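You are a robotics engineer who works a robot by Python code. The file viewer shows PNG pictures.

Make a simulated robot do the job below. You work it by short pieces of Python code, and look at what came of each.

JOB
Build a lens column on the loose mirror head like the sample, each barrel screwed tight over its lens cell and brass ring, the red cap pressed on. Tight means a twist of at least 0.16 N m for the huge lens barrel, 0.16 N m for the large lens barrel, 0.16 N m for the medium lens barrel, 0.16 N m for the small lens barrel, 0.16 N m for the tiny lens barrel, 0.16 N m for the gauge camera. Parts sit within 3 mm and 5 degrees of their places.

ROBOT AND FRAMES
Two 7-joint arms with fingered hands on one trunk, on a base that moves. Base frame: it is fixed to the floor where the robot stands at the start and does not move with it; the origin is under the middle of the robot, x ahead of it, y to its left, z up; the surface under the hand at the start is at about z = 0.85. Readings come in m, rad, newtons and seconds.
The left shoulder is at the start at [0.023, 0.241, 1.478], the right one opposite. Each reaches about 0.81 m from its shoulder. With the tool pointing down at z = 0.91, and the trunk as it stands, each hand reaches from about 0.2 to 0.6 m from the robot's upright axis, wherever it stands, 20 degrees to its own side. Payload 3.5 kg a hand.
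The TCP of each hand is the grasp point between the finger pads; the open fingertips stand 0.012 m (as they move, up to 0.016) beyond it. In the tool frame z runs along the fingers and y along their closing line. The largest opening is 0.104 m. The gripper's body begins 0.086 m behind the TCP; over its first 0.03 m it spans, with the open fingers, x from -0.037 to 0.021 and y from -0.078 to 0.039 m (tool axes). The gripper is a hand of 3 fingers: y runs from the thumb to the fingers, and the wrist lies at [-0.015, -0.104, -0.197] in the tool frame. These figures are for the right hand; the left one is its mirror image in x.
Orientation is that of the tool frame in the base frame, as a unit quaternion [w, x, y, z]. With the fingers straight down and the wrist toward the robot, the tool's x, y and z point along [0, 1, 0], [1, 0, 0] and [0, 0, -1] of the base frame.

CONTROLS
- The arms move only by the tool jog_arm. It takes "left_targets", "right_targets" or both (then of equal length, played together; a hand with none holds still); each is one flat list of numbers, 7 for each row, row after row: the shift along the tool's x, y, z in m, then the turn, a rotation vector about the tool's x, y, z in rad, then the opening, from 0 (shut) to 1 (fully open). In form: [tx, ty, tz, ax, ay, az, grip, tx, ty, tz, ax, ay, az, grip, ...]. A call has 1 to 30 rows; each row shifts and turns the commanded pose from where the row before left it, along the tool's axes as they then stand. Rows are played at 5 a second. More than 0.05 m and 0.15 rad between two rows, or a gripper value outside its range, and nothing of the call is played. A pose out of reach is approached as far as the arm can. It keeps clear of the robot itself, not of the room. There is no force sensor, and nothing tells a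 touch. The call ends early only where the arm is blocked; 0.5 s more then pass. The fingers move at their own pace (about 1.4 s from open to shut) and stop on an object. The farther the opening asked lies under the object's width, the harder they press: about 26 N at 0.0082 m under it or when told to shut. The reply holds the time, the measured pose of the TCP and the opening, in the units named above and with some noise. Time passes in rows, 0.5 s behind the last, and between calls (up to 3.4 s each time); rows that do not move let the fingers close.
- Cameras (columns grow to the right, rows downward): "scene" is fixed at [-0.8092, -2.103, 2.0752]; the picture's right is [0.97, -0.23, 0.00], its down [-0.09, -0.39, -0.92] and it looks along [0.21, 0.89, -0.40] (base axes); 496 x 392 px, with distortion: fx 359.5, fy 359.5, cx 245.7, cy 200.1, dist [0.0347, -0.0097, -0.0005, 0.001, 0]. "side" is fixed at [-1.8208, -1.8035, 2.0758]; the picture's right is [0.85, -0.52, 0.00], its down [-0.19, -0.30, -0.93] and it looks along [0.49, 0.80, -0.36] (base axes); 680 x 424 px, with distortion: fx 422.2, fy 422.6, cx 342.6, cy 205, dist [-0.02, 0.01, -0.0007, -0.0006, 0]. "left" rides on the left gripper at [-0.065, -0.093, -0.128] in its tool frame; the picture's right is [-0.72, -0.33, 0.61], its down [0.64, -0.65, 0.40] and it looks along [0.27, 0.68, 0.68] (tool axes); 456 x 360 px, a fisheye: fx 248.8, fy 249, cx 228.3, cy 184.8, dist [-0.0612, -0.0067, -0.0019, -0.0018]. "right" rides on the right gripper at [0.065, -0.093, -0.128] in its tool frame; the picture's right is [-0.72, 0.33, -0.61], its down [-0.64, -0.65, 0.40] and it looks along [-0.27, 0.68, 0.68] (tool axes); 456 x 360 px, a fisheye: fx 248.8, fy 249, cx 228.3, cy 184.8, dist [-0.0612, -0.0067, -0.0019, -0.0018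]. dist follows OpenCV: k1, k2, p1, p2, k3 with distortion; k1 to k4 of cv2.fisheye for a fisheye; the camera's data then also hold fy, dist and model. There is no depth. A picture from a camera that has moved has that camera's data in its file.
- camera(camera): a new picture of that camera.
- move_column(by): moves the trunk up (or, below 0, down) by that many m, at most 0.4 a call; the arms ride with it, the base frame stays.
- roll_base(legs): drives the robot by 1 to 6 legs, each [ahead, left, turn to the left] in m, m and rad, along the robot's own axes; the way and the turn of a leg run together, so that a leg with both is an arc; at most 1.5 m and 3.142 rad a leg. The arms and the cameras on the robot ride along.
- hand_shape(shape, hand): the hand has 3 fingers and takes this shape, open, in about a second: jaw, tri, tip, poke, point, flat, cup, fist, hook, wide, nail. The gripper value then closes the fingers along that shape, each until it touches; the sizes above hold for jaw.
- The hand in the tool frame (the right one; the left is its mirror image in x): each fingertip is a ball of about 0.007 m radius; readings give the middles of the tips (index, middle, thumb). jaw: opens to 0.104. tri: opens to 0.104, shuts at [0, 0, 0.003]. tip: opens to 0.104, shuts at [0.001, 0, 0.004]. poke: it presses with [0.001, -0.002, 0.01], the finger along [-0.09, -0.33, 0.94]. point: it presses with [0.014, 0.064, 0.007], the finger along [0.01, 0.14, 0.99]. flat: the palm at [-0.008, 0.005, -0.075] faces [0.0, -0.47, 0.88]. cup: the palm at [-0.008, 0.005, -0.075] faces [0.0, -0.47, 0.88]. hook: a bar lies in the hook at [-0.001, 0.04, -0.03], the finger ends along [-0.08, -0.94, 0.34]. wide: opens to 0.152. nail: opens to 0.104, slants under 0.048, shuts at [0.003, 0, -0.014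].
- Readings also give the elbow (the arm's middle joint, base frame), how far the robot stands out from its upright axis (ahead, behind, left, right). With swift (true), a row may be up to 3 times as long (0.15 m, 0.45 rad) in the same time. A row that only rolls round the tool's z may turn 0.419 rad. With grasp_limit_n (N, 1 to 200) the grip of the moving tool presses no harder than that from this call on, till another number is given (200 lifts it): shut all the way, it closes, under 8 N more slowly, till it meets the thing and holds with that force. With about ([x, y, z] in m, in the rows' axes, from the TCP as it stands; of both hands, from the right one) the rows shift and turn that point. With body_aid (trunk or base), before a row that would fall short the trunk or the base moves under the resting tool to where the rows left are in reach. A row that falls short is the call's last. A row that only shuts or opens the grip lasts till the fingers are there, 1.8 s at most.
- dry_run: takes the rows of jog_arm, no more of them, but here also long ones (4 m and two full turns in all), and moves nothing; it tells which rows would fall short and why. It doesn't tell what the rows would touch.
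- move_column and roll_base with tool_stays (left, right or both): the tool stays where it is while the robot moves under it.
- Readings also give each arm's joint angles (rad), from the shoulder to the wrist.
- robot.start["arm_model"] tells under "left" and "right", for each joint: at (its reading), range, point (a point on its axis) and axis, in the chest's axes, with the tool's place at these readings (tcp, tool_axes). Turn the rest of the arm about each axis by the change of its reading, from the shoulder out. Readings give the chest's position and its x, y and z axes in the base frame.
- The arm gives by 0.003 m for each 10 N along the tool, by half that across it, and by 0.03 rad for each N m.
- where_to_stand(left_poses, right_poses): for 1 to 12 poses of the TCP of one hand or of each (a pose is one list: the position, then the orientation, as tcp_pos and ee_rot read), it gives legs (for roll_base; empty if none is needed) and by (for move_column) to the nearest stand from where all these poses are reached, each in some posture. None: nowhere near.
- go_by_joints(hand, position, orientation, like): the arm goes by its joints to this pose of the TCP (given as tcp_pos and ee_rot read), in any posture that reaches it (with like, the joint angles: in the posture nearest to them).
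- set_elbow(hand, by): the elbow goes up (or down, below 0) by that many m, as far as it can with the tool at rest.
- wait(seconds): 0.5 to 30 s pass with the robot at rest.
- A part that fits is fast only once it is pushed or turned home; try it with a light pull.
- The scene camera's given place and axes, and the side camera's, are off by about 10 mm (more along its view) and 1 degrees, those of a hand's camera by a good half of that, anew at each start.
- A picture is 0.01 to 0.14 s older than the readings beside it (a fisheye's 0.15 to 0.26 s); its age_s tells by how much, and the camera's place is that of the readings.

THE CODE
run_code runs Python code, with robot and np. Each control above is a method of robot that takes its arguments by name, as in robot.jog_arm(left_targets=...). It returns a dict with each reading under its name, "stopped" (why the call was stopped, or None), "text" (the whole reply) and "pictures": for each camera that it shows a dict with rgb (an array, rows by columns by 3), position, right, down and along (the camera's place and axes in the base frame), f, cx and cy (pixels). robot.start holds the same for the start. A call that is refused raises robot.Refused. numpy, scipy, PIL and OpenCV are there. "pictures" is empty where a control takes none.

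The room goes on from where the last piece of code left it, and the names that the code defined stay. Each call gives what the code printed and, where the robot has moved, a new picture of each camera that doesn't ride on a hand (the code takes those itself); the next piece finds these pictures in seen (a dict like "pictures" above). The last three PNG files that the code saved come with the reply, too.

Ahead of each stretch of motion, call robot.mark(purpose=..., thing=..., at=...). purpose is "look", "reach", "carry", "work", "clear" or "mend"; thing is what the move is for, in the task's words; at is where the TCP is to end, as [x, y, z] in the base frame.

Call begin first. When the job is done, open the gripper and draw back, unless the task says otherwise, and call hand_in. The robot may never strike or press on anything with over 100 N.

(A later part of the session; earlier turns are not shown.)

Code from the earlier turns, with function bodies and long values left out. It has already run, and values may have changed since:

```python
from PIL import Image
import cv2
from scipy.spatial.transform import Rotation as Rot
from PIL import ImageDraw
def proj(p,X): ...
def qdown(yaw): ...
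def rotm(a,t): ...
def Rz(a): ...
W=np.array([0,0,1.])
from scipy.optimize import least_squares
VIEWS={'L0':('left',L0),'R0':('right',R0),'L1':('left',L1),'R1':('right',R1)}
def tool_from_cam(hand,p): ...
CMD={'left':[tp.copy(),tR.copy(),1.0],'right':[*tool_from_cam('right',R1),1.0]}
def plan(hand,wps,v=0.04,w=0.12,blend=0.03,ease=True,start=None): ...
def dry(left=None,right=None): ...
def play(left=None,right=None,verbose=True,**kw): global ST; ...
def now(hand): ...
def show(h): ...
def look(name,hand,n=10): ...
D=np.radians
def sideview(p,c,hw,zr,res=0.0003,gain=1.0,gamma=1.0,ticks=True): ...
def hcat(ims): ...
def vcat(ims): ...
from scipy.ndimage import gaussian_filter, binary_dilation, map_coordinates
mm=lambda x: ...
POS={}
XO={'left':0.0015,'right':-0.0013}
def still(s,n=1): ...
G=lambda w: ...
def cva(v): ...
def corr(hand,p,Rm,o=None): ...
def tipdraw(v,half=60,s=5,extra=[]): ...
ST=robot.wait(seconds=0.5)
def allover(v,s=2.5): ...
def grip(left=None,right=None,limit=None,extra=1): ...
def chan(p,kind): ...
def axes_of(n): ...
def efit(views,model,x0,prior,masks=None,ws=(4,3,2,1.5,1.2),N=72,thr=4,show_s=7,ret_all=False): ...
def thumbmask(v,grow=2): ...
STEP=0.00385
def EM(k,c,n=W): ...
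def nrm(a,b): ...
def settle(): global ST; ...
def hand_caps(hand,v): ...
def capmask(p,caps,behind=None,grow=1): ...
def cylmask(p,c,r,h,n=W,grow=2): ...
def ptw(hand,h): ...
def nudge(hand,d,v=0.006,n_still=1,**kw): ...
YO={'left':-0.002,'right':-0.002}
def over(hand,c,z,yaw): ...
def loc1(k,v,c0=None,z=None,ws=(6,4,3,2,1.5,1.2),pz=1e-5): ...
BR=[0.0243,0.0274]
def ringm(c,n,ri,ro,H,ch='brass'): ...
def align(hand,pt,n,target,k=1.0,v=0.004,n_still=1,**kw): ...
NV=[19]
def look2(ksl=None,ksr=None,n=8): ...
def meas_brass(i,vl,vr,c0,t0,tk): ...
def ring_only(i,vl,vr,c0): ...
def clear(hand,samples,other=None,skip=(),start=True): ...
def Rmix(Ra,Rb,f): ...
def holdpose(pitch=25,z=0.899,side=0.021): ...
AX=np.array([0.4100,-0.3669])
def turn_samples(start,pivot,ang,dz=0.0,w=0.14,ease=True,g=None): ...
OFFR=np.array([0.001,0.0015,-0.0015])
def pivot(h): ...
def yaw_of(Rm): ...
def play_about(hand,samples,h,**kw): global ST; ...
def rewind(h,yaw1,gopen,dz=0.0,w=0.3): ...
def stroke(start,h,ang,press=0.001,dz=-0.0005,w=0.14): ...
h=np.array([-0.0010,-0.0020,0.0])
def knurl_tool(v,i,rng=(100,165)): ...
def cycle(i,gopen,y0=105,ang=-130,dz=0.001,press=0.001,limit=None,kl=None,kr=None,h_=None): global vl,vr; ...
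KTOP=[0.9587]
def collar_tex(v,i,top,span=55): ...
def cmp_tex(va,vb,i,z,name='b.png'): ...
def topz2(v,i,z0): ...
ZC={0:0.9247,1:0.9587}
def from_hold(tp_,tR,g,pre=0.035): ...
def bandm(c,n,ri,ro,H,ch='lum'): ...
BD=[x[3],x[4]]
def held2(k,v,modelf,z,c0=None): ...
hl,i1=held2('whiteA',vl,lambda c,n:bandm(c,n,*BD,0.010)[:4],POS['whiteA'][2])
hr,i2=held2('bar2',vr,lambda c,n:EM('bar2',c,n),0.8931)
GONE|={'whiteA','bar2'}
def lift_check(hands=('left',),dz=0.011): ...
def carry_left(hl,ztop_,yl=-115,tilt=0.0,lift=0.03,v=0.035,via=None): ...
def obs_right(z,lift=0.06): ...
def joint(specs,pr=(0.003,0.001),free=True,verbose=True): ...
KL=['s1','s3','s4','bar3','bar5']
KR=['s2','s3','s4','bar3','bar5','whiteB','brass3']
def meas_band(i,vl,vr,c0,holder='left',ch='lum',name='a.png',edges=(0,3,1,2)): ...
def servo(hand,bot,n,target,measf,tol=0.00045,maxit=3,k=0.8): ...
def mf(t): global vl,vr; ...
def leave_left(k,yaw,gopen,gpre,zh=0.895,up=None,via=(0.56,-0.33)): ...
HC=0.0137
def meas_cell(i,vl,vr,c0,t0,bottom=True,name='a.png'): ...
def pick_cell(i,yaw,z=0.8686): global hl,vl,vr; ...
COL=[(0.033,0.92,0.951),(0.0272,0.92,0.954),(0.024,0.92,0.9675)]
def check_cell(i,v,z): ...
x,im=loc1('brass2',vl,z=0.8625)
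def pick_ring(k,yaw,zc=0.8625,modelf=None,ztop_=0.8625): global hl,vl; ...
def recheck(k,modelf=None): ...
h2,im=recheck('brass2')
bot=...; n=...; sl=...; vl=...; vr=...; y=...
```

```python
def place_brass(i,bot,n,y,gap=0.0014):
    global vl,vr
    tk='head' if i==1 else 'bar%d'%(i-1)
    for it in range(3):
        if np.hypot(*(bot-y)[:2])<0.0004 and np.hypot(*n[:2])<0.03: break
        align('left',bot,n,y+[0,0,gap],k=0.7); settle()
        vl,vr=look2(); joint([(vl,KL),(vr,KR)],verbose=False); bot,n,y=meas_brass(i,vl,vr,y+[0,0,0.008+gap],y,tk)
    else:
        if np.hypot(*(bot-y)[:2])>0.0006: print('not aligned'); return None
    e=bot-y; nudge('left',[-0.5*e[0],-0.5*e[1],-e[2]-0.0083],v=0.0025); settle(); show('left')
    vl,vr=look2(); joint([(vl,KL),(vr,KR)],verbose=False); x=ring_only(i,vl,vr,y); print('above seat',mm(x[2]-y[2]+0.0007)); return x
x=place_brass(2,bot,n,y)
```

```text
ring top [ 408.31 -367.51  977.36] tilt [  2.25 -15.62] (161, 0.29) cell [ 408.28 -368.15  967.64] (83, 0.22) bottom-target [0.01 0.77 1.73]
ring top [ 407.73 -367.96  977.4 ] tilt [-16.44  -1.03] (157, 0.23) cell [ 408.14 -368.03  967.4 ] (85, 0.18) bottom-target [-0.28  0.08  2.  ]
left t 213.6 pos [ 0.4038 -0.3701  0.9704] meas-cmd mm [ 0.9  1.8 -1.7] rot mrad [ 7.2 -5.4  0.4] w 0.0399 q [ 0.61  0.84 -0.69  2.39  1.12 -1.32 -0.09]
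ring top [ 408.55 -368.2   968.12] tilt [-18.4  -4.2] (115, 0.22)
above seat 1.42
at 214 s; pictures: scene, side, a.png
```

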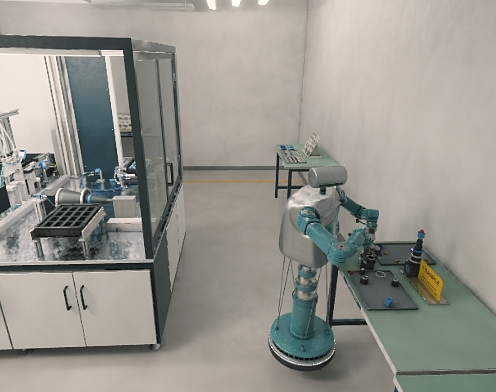

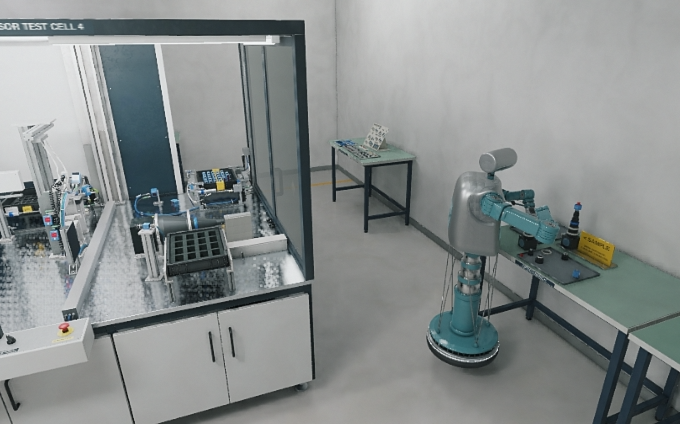

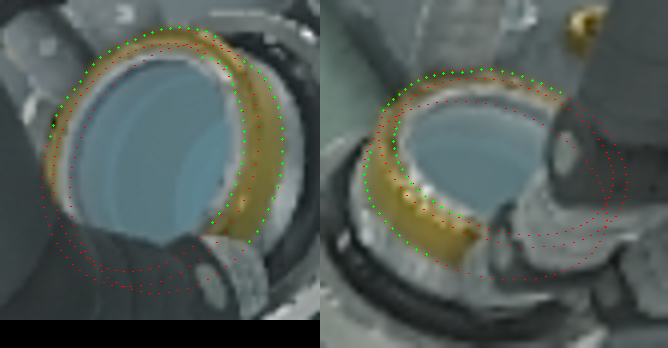

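```python
def go_hold(gopen,pitch=25,z=0.899,do=True):
    p,Rm,g=CMD['left']; ph,Rh=holdpose(pitch,z); ph=ph-[0.001,0.0025,-0.0005]; ztop_=max(c[2] for c in COL); pre=ph-0.05*Rh[:,2]; z1=ztop_+0.03
    s=plan('left',[(np.r_[p[:2],z1],None,gopen),(np.array([AX[0]+0.06,AX[1]+0.06,max(0.965,z1*0.75+0.25*pre[2])]),Rmix(Rm,Rh,0.4),1.0),(pre+[0.008,0,0.004],Rmix(Rm,Rh,0.97),1.0),(ph-0.025*Rh[:,2],Rh,1.0),(ph,Rh,1.0)],start=(p,Rm,gopen),w=0.13)
    s=[(p,Rm,gopen)]+s; clear('left',s[1:],[CMD['right']],start=False); dry(s)
    if do:
        robot.mark(purpose='reach',thing='mirror head, to hold it',at=[float(v) for v in ph]); play(still(s,1),verbose=False); show('left')
    return s
go_hold(G(0.060))
robot.mark(purpose='work',thing='mirror head, hold it still',at=[float(v) for v in CMD['left'][0]])
grip(left=0.0,limit=22,extra=2)
KLH=['s1','s3','s4','bar3','bar5','brass5','cell5']
vl,vr=look2(); joint([(vl,KLH),(vr,KR)])
def check_ring(i,vl,vr,z):
    d=STEP*(i-1); ps=[cva(vl),cva(vr)]
    x,sd,q,i1=efit(ps,lambda x:ringm(x[:3],nrm(x[3],x[4]),0.0246-d,0.0273-d,0.008)[:2],[*AX,z,0,0],[.003,.003,.005,.05,.05],ws=(3,2,1.5,1.2),thr=2); print('ring',mm(x),q,'expected',mm(z),'-AX',mm(x[:2]-AX))
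    hcat([sideview(p,AX,0.04,(z-0.05,z+0.03),0.0002,gamma=.6) for p in ps]).save('a.png'); return x
x=check_ring(2,vl,vr,ZC[1]+0.008)
st_=(np.r_[AX,0.972],qdown(D(125)),G(0.066)); s=[st_]+turn_samples(st_,AX,D(-180),w=0.2)
clear('right',s,[CMD['left']],start=False,skip=['column']); dry(right=plan('right',[(st_[0],st_[1],None)],w=0.3)+s)
```

```text
left rows 18 wrist 0.260..0.299 cube 9@16 column 14@0 tray 26@17 chest 50@17
dry every row is in reach
left t 218.9 pos [ 0.4183 -0.3506  0.8987] meas-cmd mm [ 2.3  1.2 -0.8] rot mrad [ 0.1 -4.7 -2.7] w 0.104 q [-0.6   0.31 -0.04  2.26  0.88 -0.4   0.57]
left t 221.0 pos [ 0.4183 -0.3504  0.898 ] meas-cmd mm [ 2.3  1.5 -1.5] rot mrad [-0.8 -6.1  0.5] w 0.0792 q [-0.6   0.3  -0.03  2.26  0.88 -0.39  0.57]
head [ 408.37 -368.45] -22.12 adj [[1.6, -0.8, 0.8, -1.1, -0.5, 0.7], [1.5, 3.0, -1.5, -0.9, -0.6, -0.1]] outliers ['L64:s1 0.8', 'R64:s3 1.3']
ring [ 408.53 -368.23  968.32  -16.44   14.56] (129, 0.15) expected 966.7 -AX [0.16 0.22]
right rows 18 wrist 0.368..0.538 chest 26@17 other 33@7 cube 39@0
dry every row is in reach
at 221 s; pictures: scene, side, a.png
```

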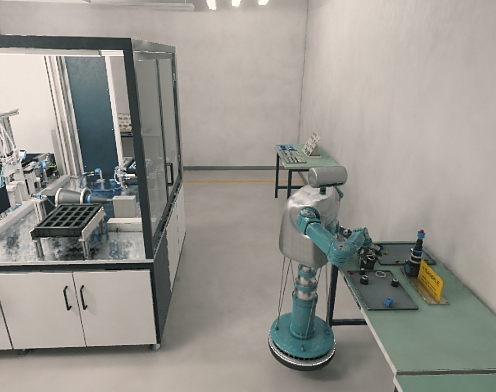

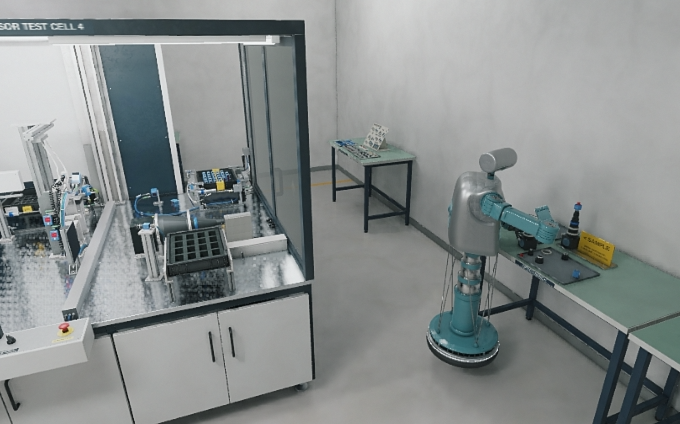

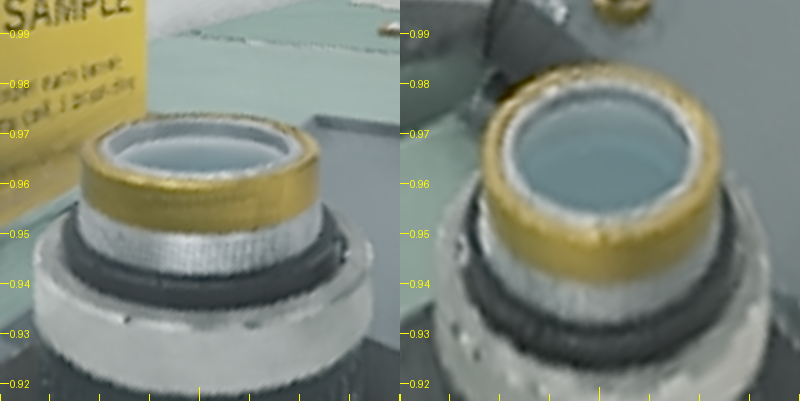

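```python
HB=0.0395
def barm(i,c,n,H=0.0395,rf=None):
    rf=0.0311-STEP*(i-1) if rf is None else rf; c=np.array(c)
    return EM('bar%d'%i,c,n)+[(c-H*n,n,rf,1,'near','red')]
def carry_bar(i,yaw=60,gap=0.004):
    global hr,vl,vr
    tpR,RtR=tool_from_cam('right',VIEWS[vr][1]); hr,_=held2('bar%d'%i,vr,lambda c,n:EM('bar%d'%i,c,n),None,c0=tpR+RtR@hr)
    zt=ZC[i-1]+0.0092; Rw=qdown(D(yaw)); tc=np.r_[AX,zt+gap+HB]-Rw@hr-OFFR; p=CMD['right'][0]; zs=tc[2]+0.016
    wps=[(np.r_[tc[:2],zs],Rw,None),(tc+[0,0,0.004],Rw,None)]
    if p[2]<zs-0.008: wps=[(np.r_[p[:2]*0.55+tc[:2]*0.45,zs],qdown(D(yaw*0.45)),None)]+wps
    s=plan('right',wps,v=0.03,blend=0.012); s=s+[(tc,Rw,0.0)]
    clear('right',s,[CMD['left']]); dry(right=s)
    play(right=still(s,1),verbose=False); settle(); show('right')
    vl,vr=look2()
OFFR=np.array([0.0005,0.001,0.0])
robot.mark(purpose='carry',thing='large lens barrel',at=[float(AX[0]),float(AX[1]),0.972])
carry_bar(2)
allover(vl).save('b.png'); allover(vr).save('c.png')
```

```text
bar2 [ 322.96 -526.82 1019.99] (75, 0.26) in tool [ -2.46  -2.07 -23.58] level in tool [5.32 6.14]
right rows 11 wrist 0.304..0.426 column 10@11 other 52@11 cube 55@11
dry every row is in reach
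right t 224.0 pos [ 0.4047 -0.3662  0.9891] meas-cmd mm [-2.1  0.2  1.3] rot mrad [  3.5  -2.9 -10.7] w 0.0454 q [ 1.49  0.12 -1.58  1.71  1.56 -0.93 -0.29]
at 224 s; pictures: scene, side, b.png, c.png
```

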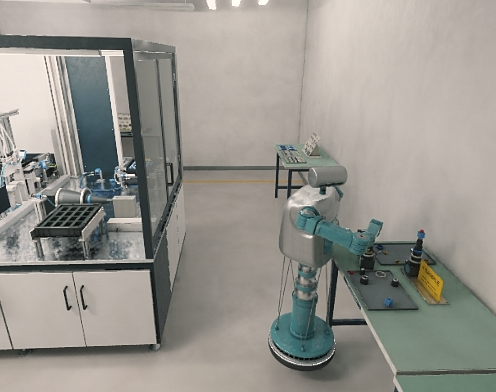

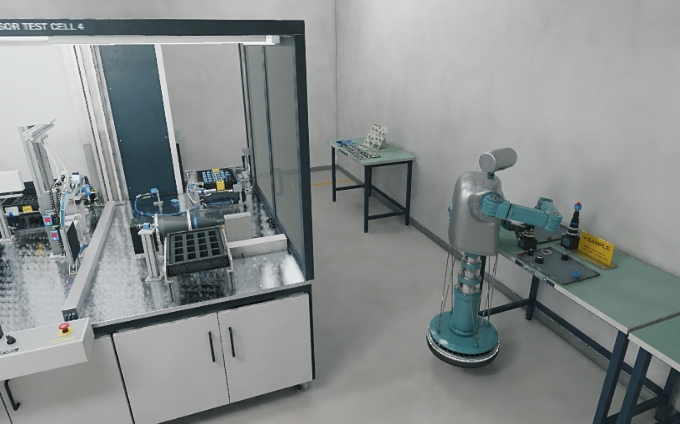

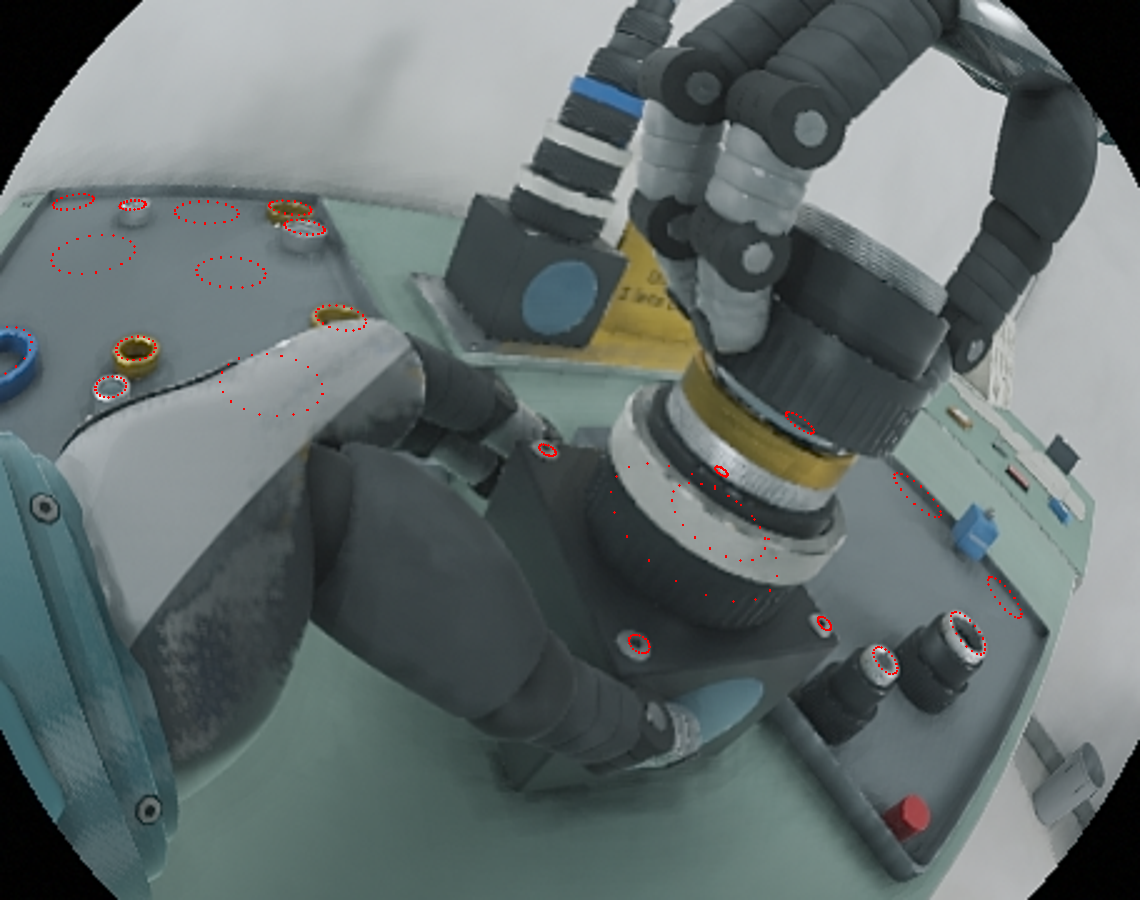

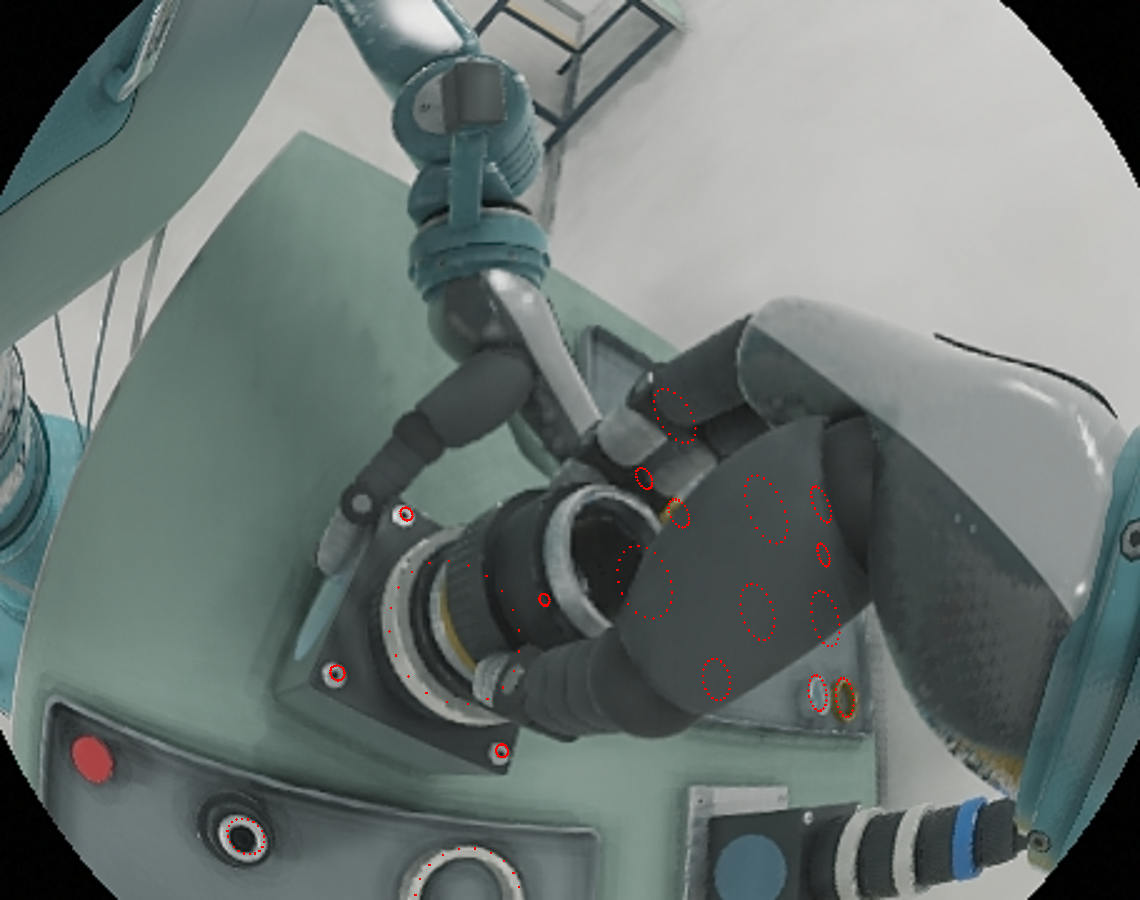

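```python
PH=np.linspace(0,2*np.pi,96,endpoint=False)
def f_circ(p,c,n,r,typ,side,ch):
    a,b,n=axes_of(n); e=np.cos(PH)[:,None]*a+np.sin(PH)[:,None]*b; X=np.array(c)+r*e; T=np.cross(n,e)*r*(PH[1])
    dc=np.array(p['position'])-X; fac=(dc*e).sum(1)/np.linalg.norm(dc,axis=1)
    ok={'all':fac>-9,'near':fac>0.08,'far':fac<-0.05}[side[:4].strip('_')]
    E=e if '_' not in side else (np.tile(n,(len(X),1))*(1 if side.endswith('up') else -1))
    return X,E,T,typ,ch,ok
def f_sil(p,c,n,r,z0,z1,typ,ch,N=10):
    n=np.array(n,float); d=np.array(p['position'])-c; d=d-n*(d@n); L=np.linalg.norm(d); d/=L; s=np.cross(n,d); ca=r/L; sa=np.sqrt(1-ca*ca)
    zz=np.linspace(z0,z1,N); E=np.r_[np.tile(ca*d+sa*s,(N,1)),np.tile(ca*d-sa*s,(N,1))]; X=np.array(c)+np.r_[zz,zz][:,None]*n+r*E
    return X,E,np.tile(n*(z1-z0)/N,(2*N,1)),typ,ch,np.ones(2*N,bool)
def gfit(views,feat,x0,prior,masks=None,ws=(4,3,2,1.5,1.2),thr=3):
    x=np.array(x0,float); x0=x.copy(); CH={}
    for w in ws:
        obs=[]
        for j,p in enumerate(views):
            for i,(X,E,T,typ,ch,ok) in enumerate(feat(x,j,p)):
                if (j,ch) not in CH: CH[j,ch]=chan(p,ch)
                uv=proj(p,X); t=proj(p,X+T*0.5)-proj(p,X-T*0.5); seg=np.linalg.norm(t,axis=1); t/=np.maximum(seg,1e-9)[:,None]; nn=np.c_[t[:,1],-t[:,0]]
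                nn*=np.sign(((proj(p,X+E*1e-3)-uv)*nn).sum(1))[:,None]; N=len(X)
                ok=ok&(uv[:,0]>3)&(uv[:,0]<452)&(uv[:,1]>3)&(uv[:,1]<356)&(np.hypot(uv[:,0]-228.3,uv[:,1]-184.8)<236)
                if masks is not None and masks[j] is not None:
                    ui=np.clip(np.round(uv).astype(int),0,[455,359]); ok=ok&~masks[j][ui[:,1],ui[:,0]]
                s=np.arange(-w-4,w+4.01,0.25); pr=0
                for tt in(-0.8,0,0.8):
                    S=np.clip(uv[:,None,:]+s[None,:,None]*nn[:,None,:]+tt*t[:,None,:],-10,1000)
                    pr=pr+cv2.remap(CH[j,ch],S[...,0].astype(np.float32),S[...,1].astype(np.float32),cv2.INTER_CUBIC)/3
                if typ=='ridge': rs=-gaussian_filter(pr,(0,4.4),order=(0,2))*32
                else:
                    rs=gaussian_filter(pr,(0,2.4),order=(0,1))*4; rs=np.abs(rs) if typ==0 else rs*typ
                rs=rs[:,15:-15]; ss_=s[15:-15]; k=np.argmax(rs[:,1:-1],1)+1; ar=np.arange(N)
                y0,y1,y2=rs[ar,k-1],rs[ar,k],rs[ar,k+1]; ok=ok&(y1>=y0)&(y1>=y2)&(y1>thr)
                d=ss_[k]+0.125*(y0-y2)/np.minimum(y0-2*y1+y2,-1e-6); wt=np.sqrt(np.clip(y1/15,0,1)*np.clip(seg/2,0,1))
                obs.append((j,i,ok,(uv+d[:,None]*nn)[ok],nn[ok],wt[ok]))
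        def f(x):
            F=[feat(x,j,p) for j,p in enumerate(views)]
            return np.concatenate([((proj(views[j],F[j][i][0][ok])-q)*nn).sum(1)*wt/0.3 for j,i,ok,q,nn,wt in obs if ok.any()]+[(x-x0)/np.array(prior)])
        sol=least_squares(f,x,loss='cauchy',f_scale=max(1.0,w/1.2),x_scale=1e-3); x=sol.x
    sd=np.sqrt(np.diag(np.linalg.inv(sol.jac.T@sol.jac))); ims=[]
    for j,p in enumerate(views):
        F=feat(x,j,p); U_=np.concatenate([proj(p,a[0][a[5]]) for a in F]); U_=U_[np.abs(U_).max(1)<600]; cen=(U_.min(0)+U_.max(0))/2; half=int(min(100,(U_.max(0)-U_.min(0)).max()/2+8)); s=max(2,int(230/half)); x0_,y0_=np.round(cen).astype(int)-half
        im=Image.fromarray((255*(np.clip(p['rgb'],0,255)/255)**0.7).astype(np.uint8)).crop((x0_,y0_,x0_+2*half,y0_+2*half)).resize((2*half*s,2*half*s),Image.BICUBIC); d=ImageDraw.Draw(im)
        for jj,i,ok,q,nn,wt in obs:
            if jj!=j: continue
            for a in (proj(p,F[i][0][F[i][5]])-[x0_,y0_]+.5)*s-.5: d.point(tuple(a),fill=(255,0,0)); d.point((a[0]+1,a[1]),fill=(255,0,0))
            for a in (q-[x0_,y0_]+.5)*s-.5: d.ellipse([a[0]-1,a[1]-1,a[0]+1,a[1]+1],fill=(0,255,0))
        ims.append(im)
    r_=sol.fun[:-len(x)]
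    return x,sd,(len(r_),round(float(np.median(np.abs(r_))*1.48*0.3),2)),hcat(ims)
DIM=dict(rn=0.0270,rf=0.0311,hf=0.019,H=0.0395)
def collar_feat(i,p,c,n):
    d=STEP*i; ri,ro=0.0245-d,0.0276-d; el=(np.array(p['position'])-c)@n/np.linalg.norm(np.array(p['position'])-c)
    F=[f_circ(p,c-0.005*n,n,ro,-1,'near_dn','lum')]
    if el>0.25: F+=[f_circ(p,c,n,ri,1,'all' if el>0.6 else 'near','lum'),f_circ(p,c,n,ro,-1,'far','lum')]
    else: F+=[f_sil(p,c,n,ro,-0.004,-0.001,0,'lum',3)]
    return F,el
def bar_feat(i,p,c,n,dim=None,bottom=True):
    dim=dim or DIM; d=STEP*(i-1); F,el=collar_feat(i,p,c,n)
    if bottom: F+=[f_circ(p,c-dim['H']*n,n,dim['rf']-d,1,'near_dn','red')]
    if el<0.5: F+=[f_sil(p,c,n,dim['rn']-d,-0.017,-0.007,1,'lum'),f_sil(p,c,n,dim['rf']-d,-0.037,-0.022,1,'lum')]
    return F
def under_feat(i,p,c):
    """c: top of the collar under barrel i"""
    d=STEP*(i-1); el=(p['position'][2]-c[2])/np.linalg.norm(np.array(p['position'])-c)
    F=[f_circ(p,c-[0,0,0.005],W,0.0276-d,-1,'near_dn','lum'),f_circ(p,c,W,0.0274-d,-1,'near_dn','brass')]
    if el<0.5: F+=[f_sil(p,c,W,0.0273-d,0.001,0.007,-1,'brass',5)]
    return F
def meas_bar(i,vl,vr,c0,free=False,under=True,bottom=True):
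    ps=[cva(vl),cva(vr)]; mk=[thumbmask(vl)|capmask(ps[0],hand_caps('right',vr),c0,grow=4),thumbmask(vr)]
    if free:
        x,sd,q,i1=gfit(ps,lambda x,j,p:bar_feat(i,p,x[:3],nrm(x[3],x[4]),dict(rn=x[5],rf=x[6],H=x[7])),[*c0,0,0,DIM['rn'],DIM['rf'],DIM['H']],[.005]*3+[.05,.05,.001,.001,.002],masks=mk,ws=(6,4,3,2,1.5,1.2)); print('dims',mm(x[5:]),mm(sd[5:])); H=x[7]
    else: x,sd,q,i1=gfit(ps,lambda x,j,p:bar_feat(i,p,x[:3],nrm(x[3],x[4]),bottom=bottom),[*c0,0,0],[.005]*3+[.05,.05],masks=mk,ws=(6,4,3,2,1.5,1.2)); H=DIM['H']
    n=nrm(x[3],x[4]); bot=x[:3]-H*n; y=np.r_[AX,ZC[i-1]]; q2=None
    if under:
        mk2=[m|cylmask(p,x[:3]-0.019*n,DIM['rf']-STEP*(i-1),H-0.019,n,grow=1) for m,p in zip(mk,ps)]
        y,sd2,q2,i2=gfit(ps,lambda x,j,p:under_feat(i,p,x[:3]),y,[.001,.001,.0005],masks=mk2,ws=(3,2,1.5,1.2)); i1=vcat([i1,i2])
    print('bar top',mm(x[:3]),'tilt',mm(x[3:5]),'sd',mm(sd[:5]),q,'| under',mm(y),q2,'-AX',mm(y[:2]-AX),'| bottom-under',mm(bot-y)); i1.save('a.png'); return bot,n,y
KLH=['s1','s3','s4','bar3','bar5','brass5','cell5']; KRH=['s2','s3','s4','bar5','brass3','cell3']
joint([(vl,KLH),(vr,KRH)])
bot,n,y=meas_bar(2,vl,vr,ptw('right',hr),free=True)
bot,n,y=meas_bar(2,vl,vr,ptw('right',hr))
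```

```text
head [ 408.26 -368.4 ] -22.18 adj [[0.5, -1.8, 2.1, -1.2, -0.5, 0.4], [1.9, 2.8, 2.3, 2.0, 0.4, -0.6]] outliers ['L65:s1 0.9']
dims [26.18 30.9  38.62] [0.11 0.15 0.1 ]
bar top [ 406.99 -368.62 1011.78] tilt [33.74 -7.55] sd [0.07 0.05 0.07 3.34 3.77] (211, 0.23) | under [ 408.37 -368.37  958.44] (91, 0.32) -AX [0.11 0.03] | bottom-under [-2.68  0.04 14.74]
bar top [ 407.07 -368.63 1011.79] tilt [28.24 -8.62] sd [0.07 0.06 0.08 2.75 4.01] (183, 0.33) | under [ 408.39 -368.42  958.42] (90, 0.31) -AX [ 0.13 -0.02] | bottom-under [-2.43  0.13 13.89]
at 224 s; pictures: a.png
```

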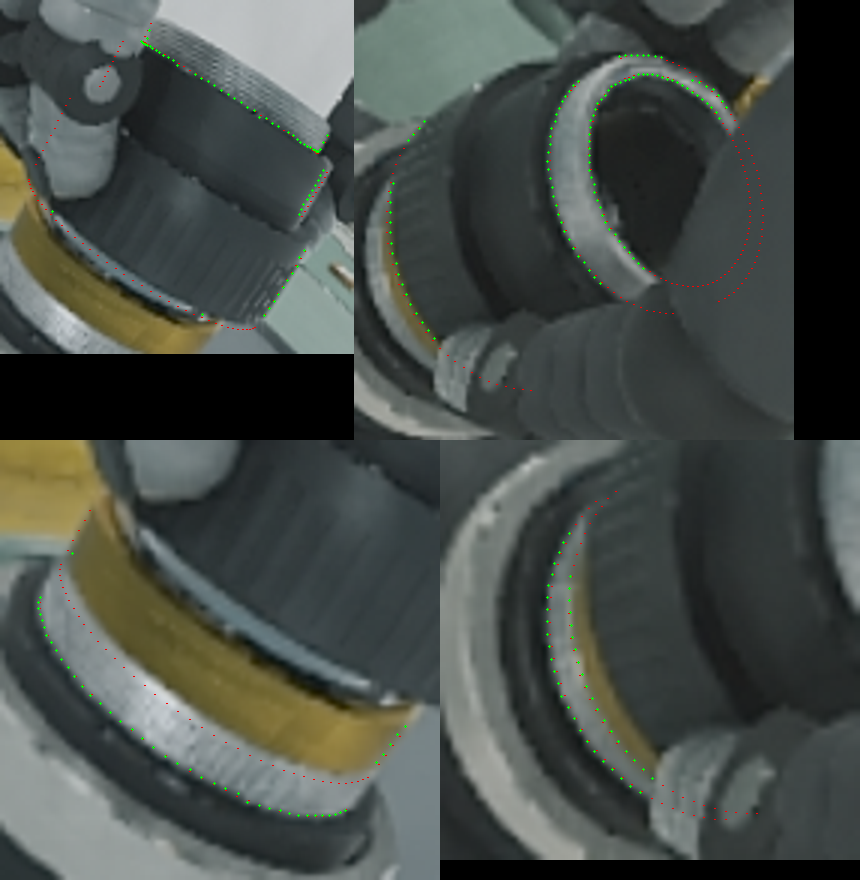

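```python
DIM.update(rn=0.0262,rf=0.0309,H=0.0388); HB=0.0388
def place_bar(i,bot,n,y,gap=0.0105):
    global vl,vr
    for it in range(3):
        if np.hypot(*(bot-y)[:2])<0.00045 and np.hypot(*n[:2])<0.02: break
        align('right',bot,n,y+[0,0,gap],k=0.85); settle()
        vl,vr=look2(); joint([(vl,KLH),(vr,KRH)],verbose=False); bot,n,y=meas_bar(i,vl,vr,y+[0,0,gap+HB])
    else:
        if np.hypot(*(bot-y)[:2])>0.0007: print('not aligned'); return None
    e=bot-y; align('right',bot,n,np.r_[bot[:2]-0.6*e[:2],y[2]-0.0033],k=0.4,v=0.003); settle(); show('right')
    vl,vr=look2(); joint([(vl,KLH),(vr,KRH)],verbose=False); return meas_bar(i,vl,vr,y+[0,0,HB-0.002],under=False,bottom=False)
bot,n,y=meas_bar(2,vl,vr,ptw('right',hr))
res=place_bar(2,bot,n,y)
```

```text
bar top [ 406.98 -368.67 1011.85] tilt [31.52 -7.68] sd [0.05 0.05 0.07 2.56 3.93] (210, 0.24) | under [ 408.37 -368.37  958.44] (91, 0.32) -AX [0.11 0.03] | bottom-under [-2.61 -0.   14.63]
bar top [ 408.31 -368.32 1006.98] tilt [-1.18 11.34] sd [0.06 0.05 0.07 2.65 4.53] (226, 0.37) | under [ 408.51 -368.3   958.49] (91, 0.17) -AX [0.11 0.05] | bottom-under [-0.16 -0.47  9.7 ]
bar top [ 408.35 -368.26 1007.65] tilt [ 9.95 -5.78] sd [0.06 0.06 0.07 2.78 4.18] (226, 0.36) | under [ 408.59 -368.31  958.45] (89, 0.22) -AX [0.08 0.01] | bottom-under [-0.62  0.28 10.39]
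bar top [ 409.01 -368.19 1008.16] tilt [-1.44 -3.5 ] sd [0.06 0.06 0.07 2.35 3.85] (227, 0.34) | under [ 408.49 -368.33  958.43] (99, 0.31) -AX [ 0.1  -0.07] | bottom-under [ 0.58  0.27 10.93]
right t 229.7 pos [ 0.409  -0.365   0.9718] meas-cmd mm [-0.3  1.3  1.5] rot mrad [ 3.5 -1.6 -2.8] w 0.044 q [ 1.46  0.13 -1.6   1.72  1.51 -0.9  -0.3 ]
bar top [ 408.39 -368.41  995.23] tilt [12.41 -2.73] sd [0.05 0.06 0.08 2.95 4.76] (170, 0.28) | under [ 408.32 -368.29  958.7 ] None -AX [0. 0.] | bottom-under [-0.41 -0.01 -2.27]
at 230 s; pictures: scene, side, a.png
```

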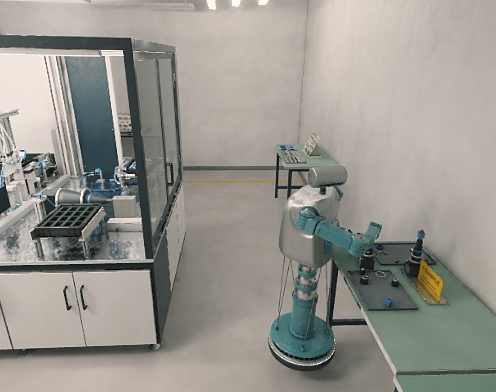

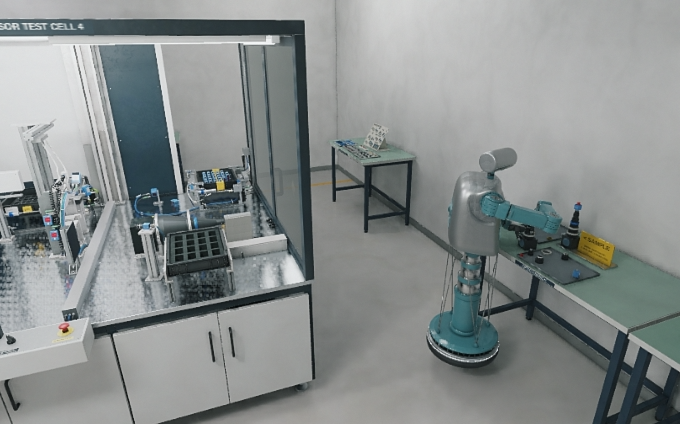

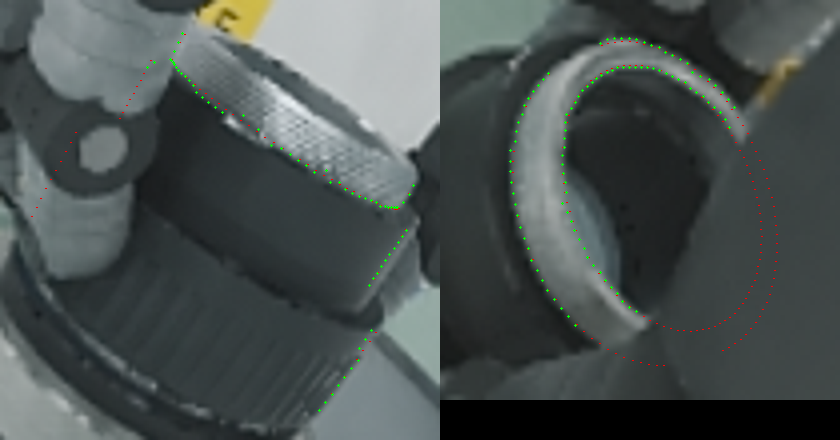

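```python
import inspect
names=['plan','play','still','dry','settle','show','now','off','corr','over','qdown','D','G','grip','nudge','align','ptw','clear','lift_check','carry_left','obs_right','leave_left','go_hold','holdpose','from_hold','pick_cell','pick_ring','recheck','place_brass','servo','carry_bar','place_bar','turn_samples','pivot','yaw_of','play_about','rewind','stroke','cycle','Rmix']
names=['plan','play','still','dry','settle','show','now','off','corr','over','qdown','G','grip','nudge','align','ptw','clear','lift_check']
names=['look','look2','cv','cva','joint','register','sethead','headpose','tool_reg','efit','EM','loc1','held2']
names=['meas_cell','check_cell','meas_brass','ring_only','check_ring','meas_band','bandm','ringm','meas_bar','topz','topz2']
names=['cmp_tex','knurl_tool','allover','zoom','sideview','topview','planeview','tipdraw','cropim','hcat','tri','onz','proj','chan','gfit']
names=['cmp_tex','knurl_tool','allover','zoom','sideview','bar_feat','under_feat','e_collar','cellm','holdR','spheres','colmask','hand_caps']
print(DIM,XO,YO,BR,BD,HC,vl,vr)
hcat([Image.fromarray(np.clip(VIEWS[v][1]['rgb'],0,255).astype(np.uint8)).resize((912,720),Image.BICUBIC) for v in (vl,vr)]).save('a.png')
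```

```text
{'rn': 0.0262, 'rf': 0.0309, 'hf': 0.019, 'H': 0.0388} {'left': 0.002, 'right': -0.0013} {'left': -0.002, 'right': -0.002} [0.0243, 0.0274] [np.float64(0.027817508549345192), np.float64(0.03275114135504602)] 0.0137 L69 R69
at 230 s; pictures: a.png
```

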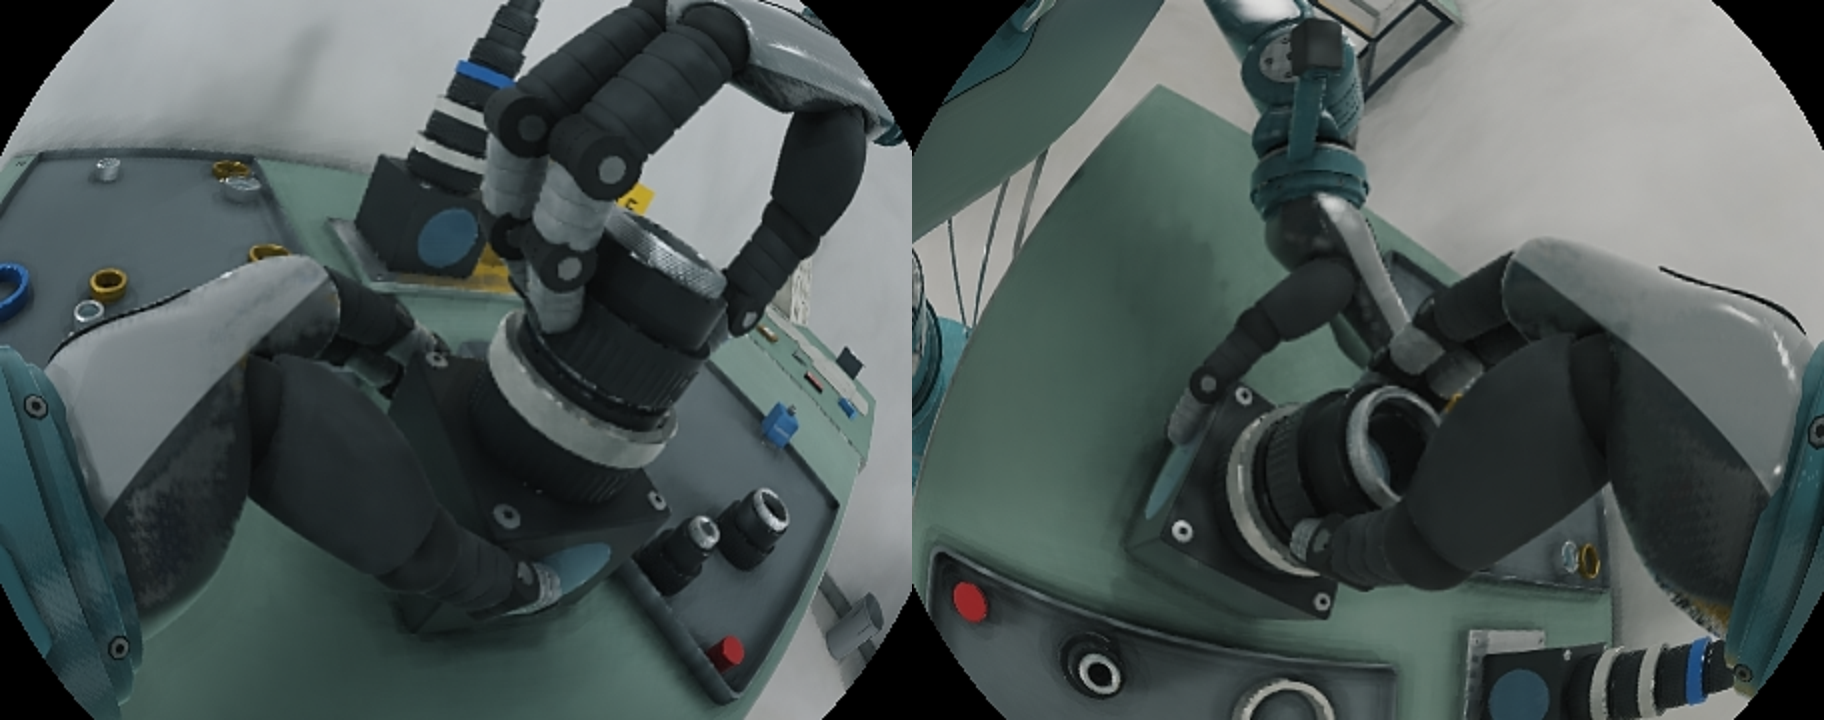

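```python
print(yaw_of(CMD['right'][1]), CMD['right'][0], now('right')[0])
h1=np.r_[hr[:2],0]
s=stroke(CMD['right'],h1,-55-yaw_of(CMD['right'][1]),press=0.0017,dz=-0.0004,w=0.16)
clear('right',s,[CMD['left']]); dry(right=s)
vl0,vr0=vl,vr
robot.mark(purpose='work',thing='large lens barrel, screw it down',at=[float(v) for v in s[-1][0]])
play_about('right',still(s,1),h1,grasp_limit_n=10); settle(); show('right'); show('left'); print(ST['right_fingertips'],ST['left_fingertips'])
vl,vr=look2(KLH)
print(mm(topz2(vl0,2,0.995)),mm(topz2(vl,2,0.995)))
KTOP[0]=0.995
hs=[knurl_tool(vr0,2),knurl_tool(vr,2)]
Image.fromarray(np.clip(128+30*np.vstack(hs),0,255).astype(np.uint8)).resize((1000,300)).save('b.png')
hcat([sideview(cva(v),AX,0.045,(0.92,1.02),0.0002,gamma=.6) for v in (vl0,vl)]).save('a.png')
```

```text
60.010965908400216 [ 0.40928171 -0.3663465   0.97032171] [ 0.40897964 -0.36503113  0.97181792]
right rows 14 wrist 0.369..0.428 column -7@10 chest 29@13 cube 36@14 other 36@5
dry every row is in reach
right t 233.4 pos [ 0.412  -0.3686  0.9714] meas-cmd mm [-1.6  1.   3.2] rot mrad [ 1.6 -6.3 -1.5] w 0.0439 q [ 1.33 -0.29 -1.62  1.7   0.67 -2.01  1.99]
left t 233.4 pos [ 0.4176 -0.3498  0.8996] meas-cmd mm [1.6 2.1 0.1] rot mrad [-0.7 -7.1  0.5] w 0.0791 q [-0.6   0.31 -0.03  2.26  0.88 -0.39  0.57]
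[[0.0063, 0.0272, 0.0028], [-0.0105, 0.0269, 0.0031], [-0.0017, -0.0324, 0.0022]] [[-0.0059, 0.0418, 0.0044], [0.0109, 0.0425, 0.0043], [-0.0001, -0.0482, 0.0041]]
[ 408.54 -368.22  996.23] [ 408.82 -368.14  995.68]
at 233 s; pictures: scene, side, b.png, a.png
```

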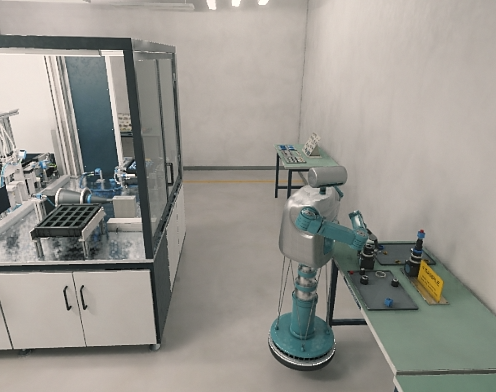

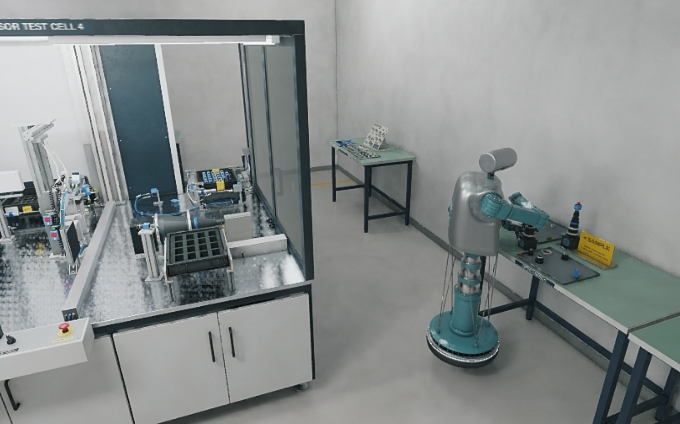

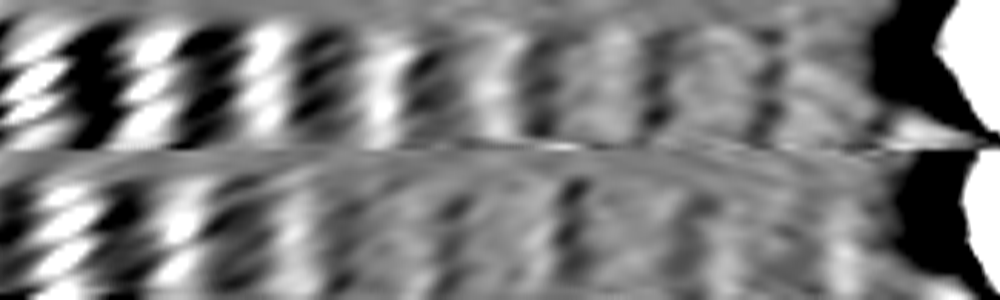

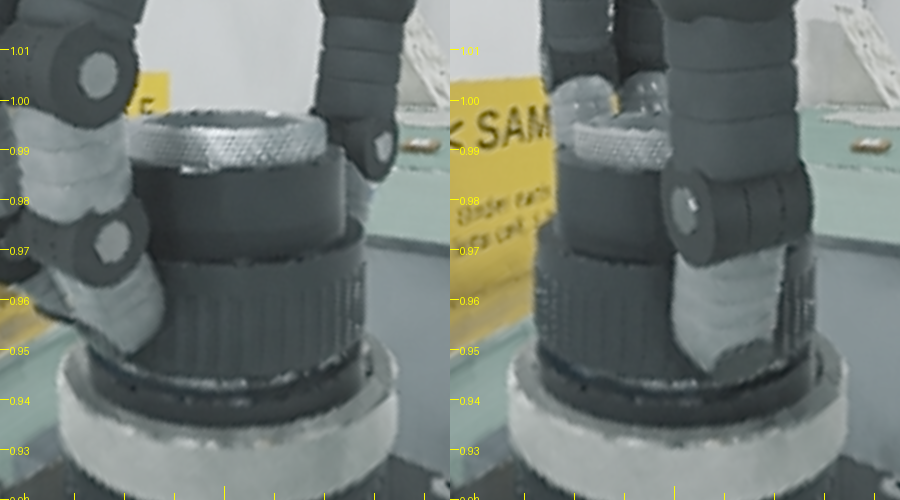

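```python
def stroke2(start,h,ang,press=0.001,w=0.22):
    p,Rm,g=start; pv=p+Rm@np.r_[h[:2],0]; a=abs(D(ang)); sg=np.sign(ang)
    st=[0.08,0.14]; rest=a-0.22-0.08
    if rest>0: n=int(np.ceil(rest/w)); st+=[rest/n]*n+[0.08]
    else: st=[a*0.3,a*0.4,a*0.3]
    out=[]
    for j,t in enumerate(np.cumsum(st)):
        Rr=Rz(sg*t); out.append((pv+Rr@(p-pv)-[0,0,press*min(1,(j+1)/2)],Rr@Rm,0.0))
    return out
def state2():
    pl,Rl=now('left'); pr,Rr=now('right'); rl=Rot.from_matrix(Rl@CMD['left'][1].T).as_rotvec()*1e3; rr=Rot.from_matrix(Rr@CMD['right'][1].T).as_rotvec()*1e3
    print('t',ST['t'],'L rotz %.1f'%rl[2],'Lpos',mm(pl-CMD['left'][0]).round(1),'| R rotz %.1f'%rr[2],'Rpos',mm(pr-CMD['right'][0]).round(1),'z %.1f'%(pr[2]*1e3),'w',ST['right_width'],'tipx',[round(t[0]*1e3,1) for t in ST['right_fingertips']],'q7 %.2f'%ST['right_joint angles'][6])
    return rl[2],rr[2],ST['right_fingertips'][2][0]*1e3
def cycle2(i,gopen,zc,y0=125,y1=-55,press=0.001,limit=None,hh=None,w=0.22,wr=0.36,kl=None):
    global vl,vr
    hh=h if hh is None else hh
    s1=rewind(hh,y0,gopen,dz=zc-CMD['right'][0][2],w=wr); s1=s1+[(s1[-1][0],s1[-1][1],0.0)]
    play_about('right',s1,hh,**({} if limit is None else {'grasp_limit_n':limit}))
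    if ST['stopped']: return None
    print('  gripped w',ST['right_width'],'tipx',[round(t[0]*1e3,1) for t in ST['right_fingertips']])
    play_about('right',still(stroke2(CMD['right'],hh,y1-y0,press=press,w=w),1),hh)
    if ST['stopped']: return None
    return state2()
s1=rewind(h,125,G(0.060),dz=0.0025,w=0.36); s2=stroke2(s1[-1],h,-180); clear('right',s1+s2,[CMD['left']])
robot.mark(purpose='work',thing='large lens barrel, screw it down',at=[0.412,-0.3686,0.971])
r=cycle2(2,G(0.060),0.9708)
vl,vr=look2(KLH); print(mm(topz2(vl,2,0.995)))
hcat([sideview(cva(v),AX,0.045,(0.92,1.02),0.0002,gamma=.6) for v in (vl,)]).save('a.png')
```

```text
right rows 28 wrist 0.372..0.539 column -8@23 chest 30@0 other 31@8 cube 36@1
  gripped w 0.0479 tipx [6.4, -11.3, -0.2]
t 241.8 L rotz -3.0 Lpos [ 3.5  1.9 -0.7] | R rotz 1.9 Rpos [-3.2 -0.8  3.3] z 973.1 w 0.0457 tipx [5.6, -11.6, -2.9] q7 2.01
[ 408.78 -368.15  995.1 ]
at 242 s; pictures: scene, side, a.png
```

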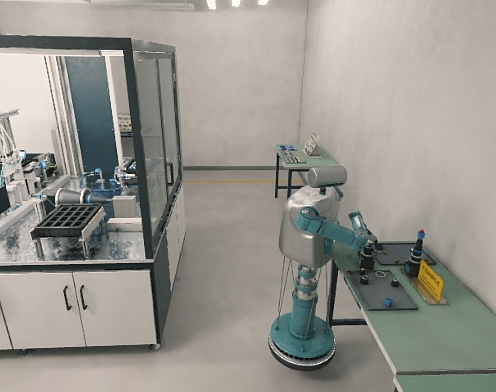

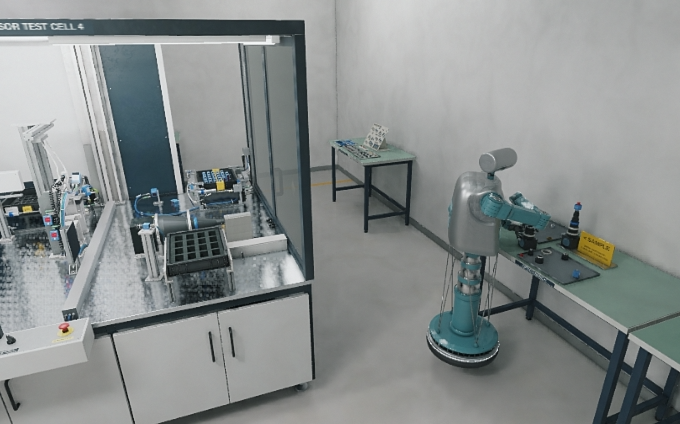

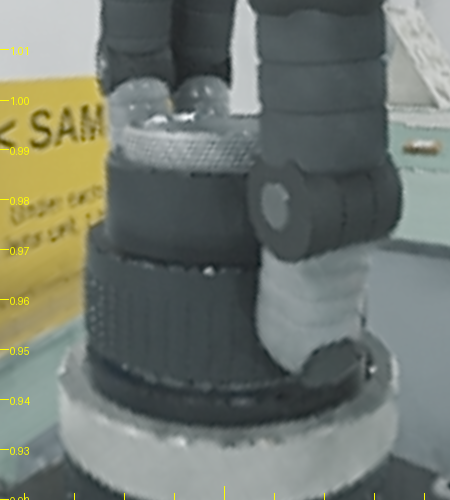

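```python
ST=robot.wait(seconds=0.5); state2(); show('left'); show('right')
vl,vr=look2(); joint([(vl,KLH)]); print(mm(topz2(vl,2,0.995)))
print(pivot(h), AX)
hcat([Image.fromarray(np.clip(VIEWS[v][1]['rgb'],0,255).astype(np.uint8)).resize((912,720),Image.BICUBIC) for v in (vl,vr)]).save('a.png')
```

```text
t 242.3 L rotz -2.6 Lpos [ 3.6  1.9 -0.7] | R rotz 1.9 Rpos [-3.2 -0.8  3.2] z 973.0 w 0.0456 tipx [5.6, -11.6, -1.3] q7 2.01
left t 242.3 pos [ 0.4196 -0.35    0.8988] meas-cmd mm [ 3.6  1.9 -0.7] rot mrad [ 0.7 -9.2 -2.6] w 0.0791 q [-0.6   0.31 -0.03  2.26  0.89 -0.39  0.57]
right t 242.3 pos [ 0.4104 -0.3705  0.973 ] meas-cmd mm [-3.2 -0.8  3.2] rot mrad [ 5.3 -6.   1.9] w 0.0456 q [ 1.33 -0.26 -1.61  1.73  0.68 -1.98  2.01]
head [ 409.08 -368.24] -22.87 adj [[-1.3, -1.2, -0.4, -1.3, -0.5, -0.2]] outliers []
[ 410.83 -367.69  995.36]
[ 0.41161262 -0.36859446  0.96980263] [ 0.40908472 -0.36823576]
at 242 s; pictures: scene, side, a.png
```

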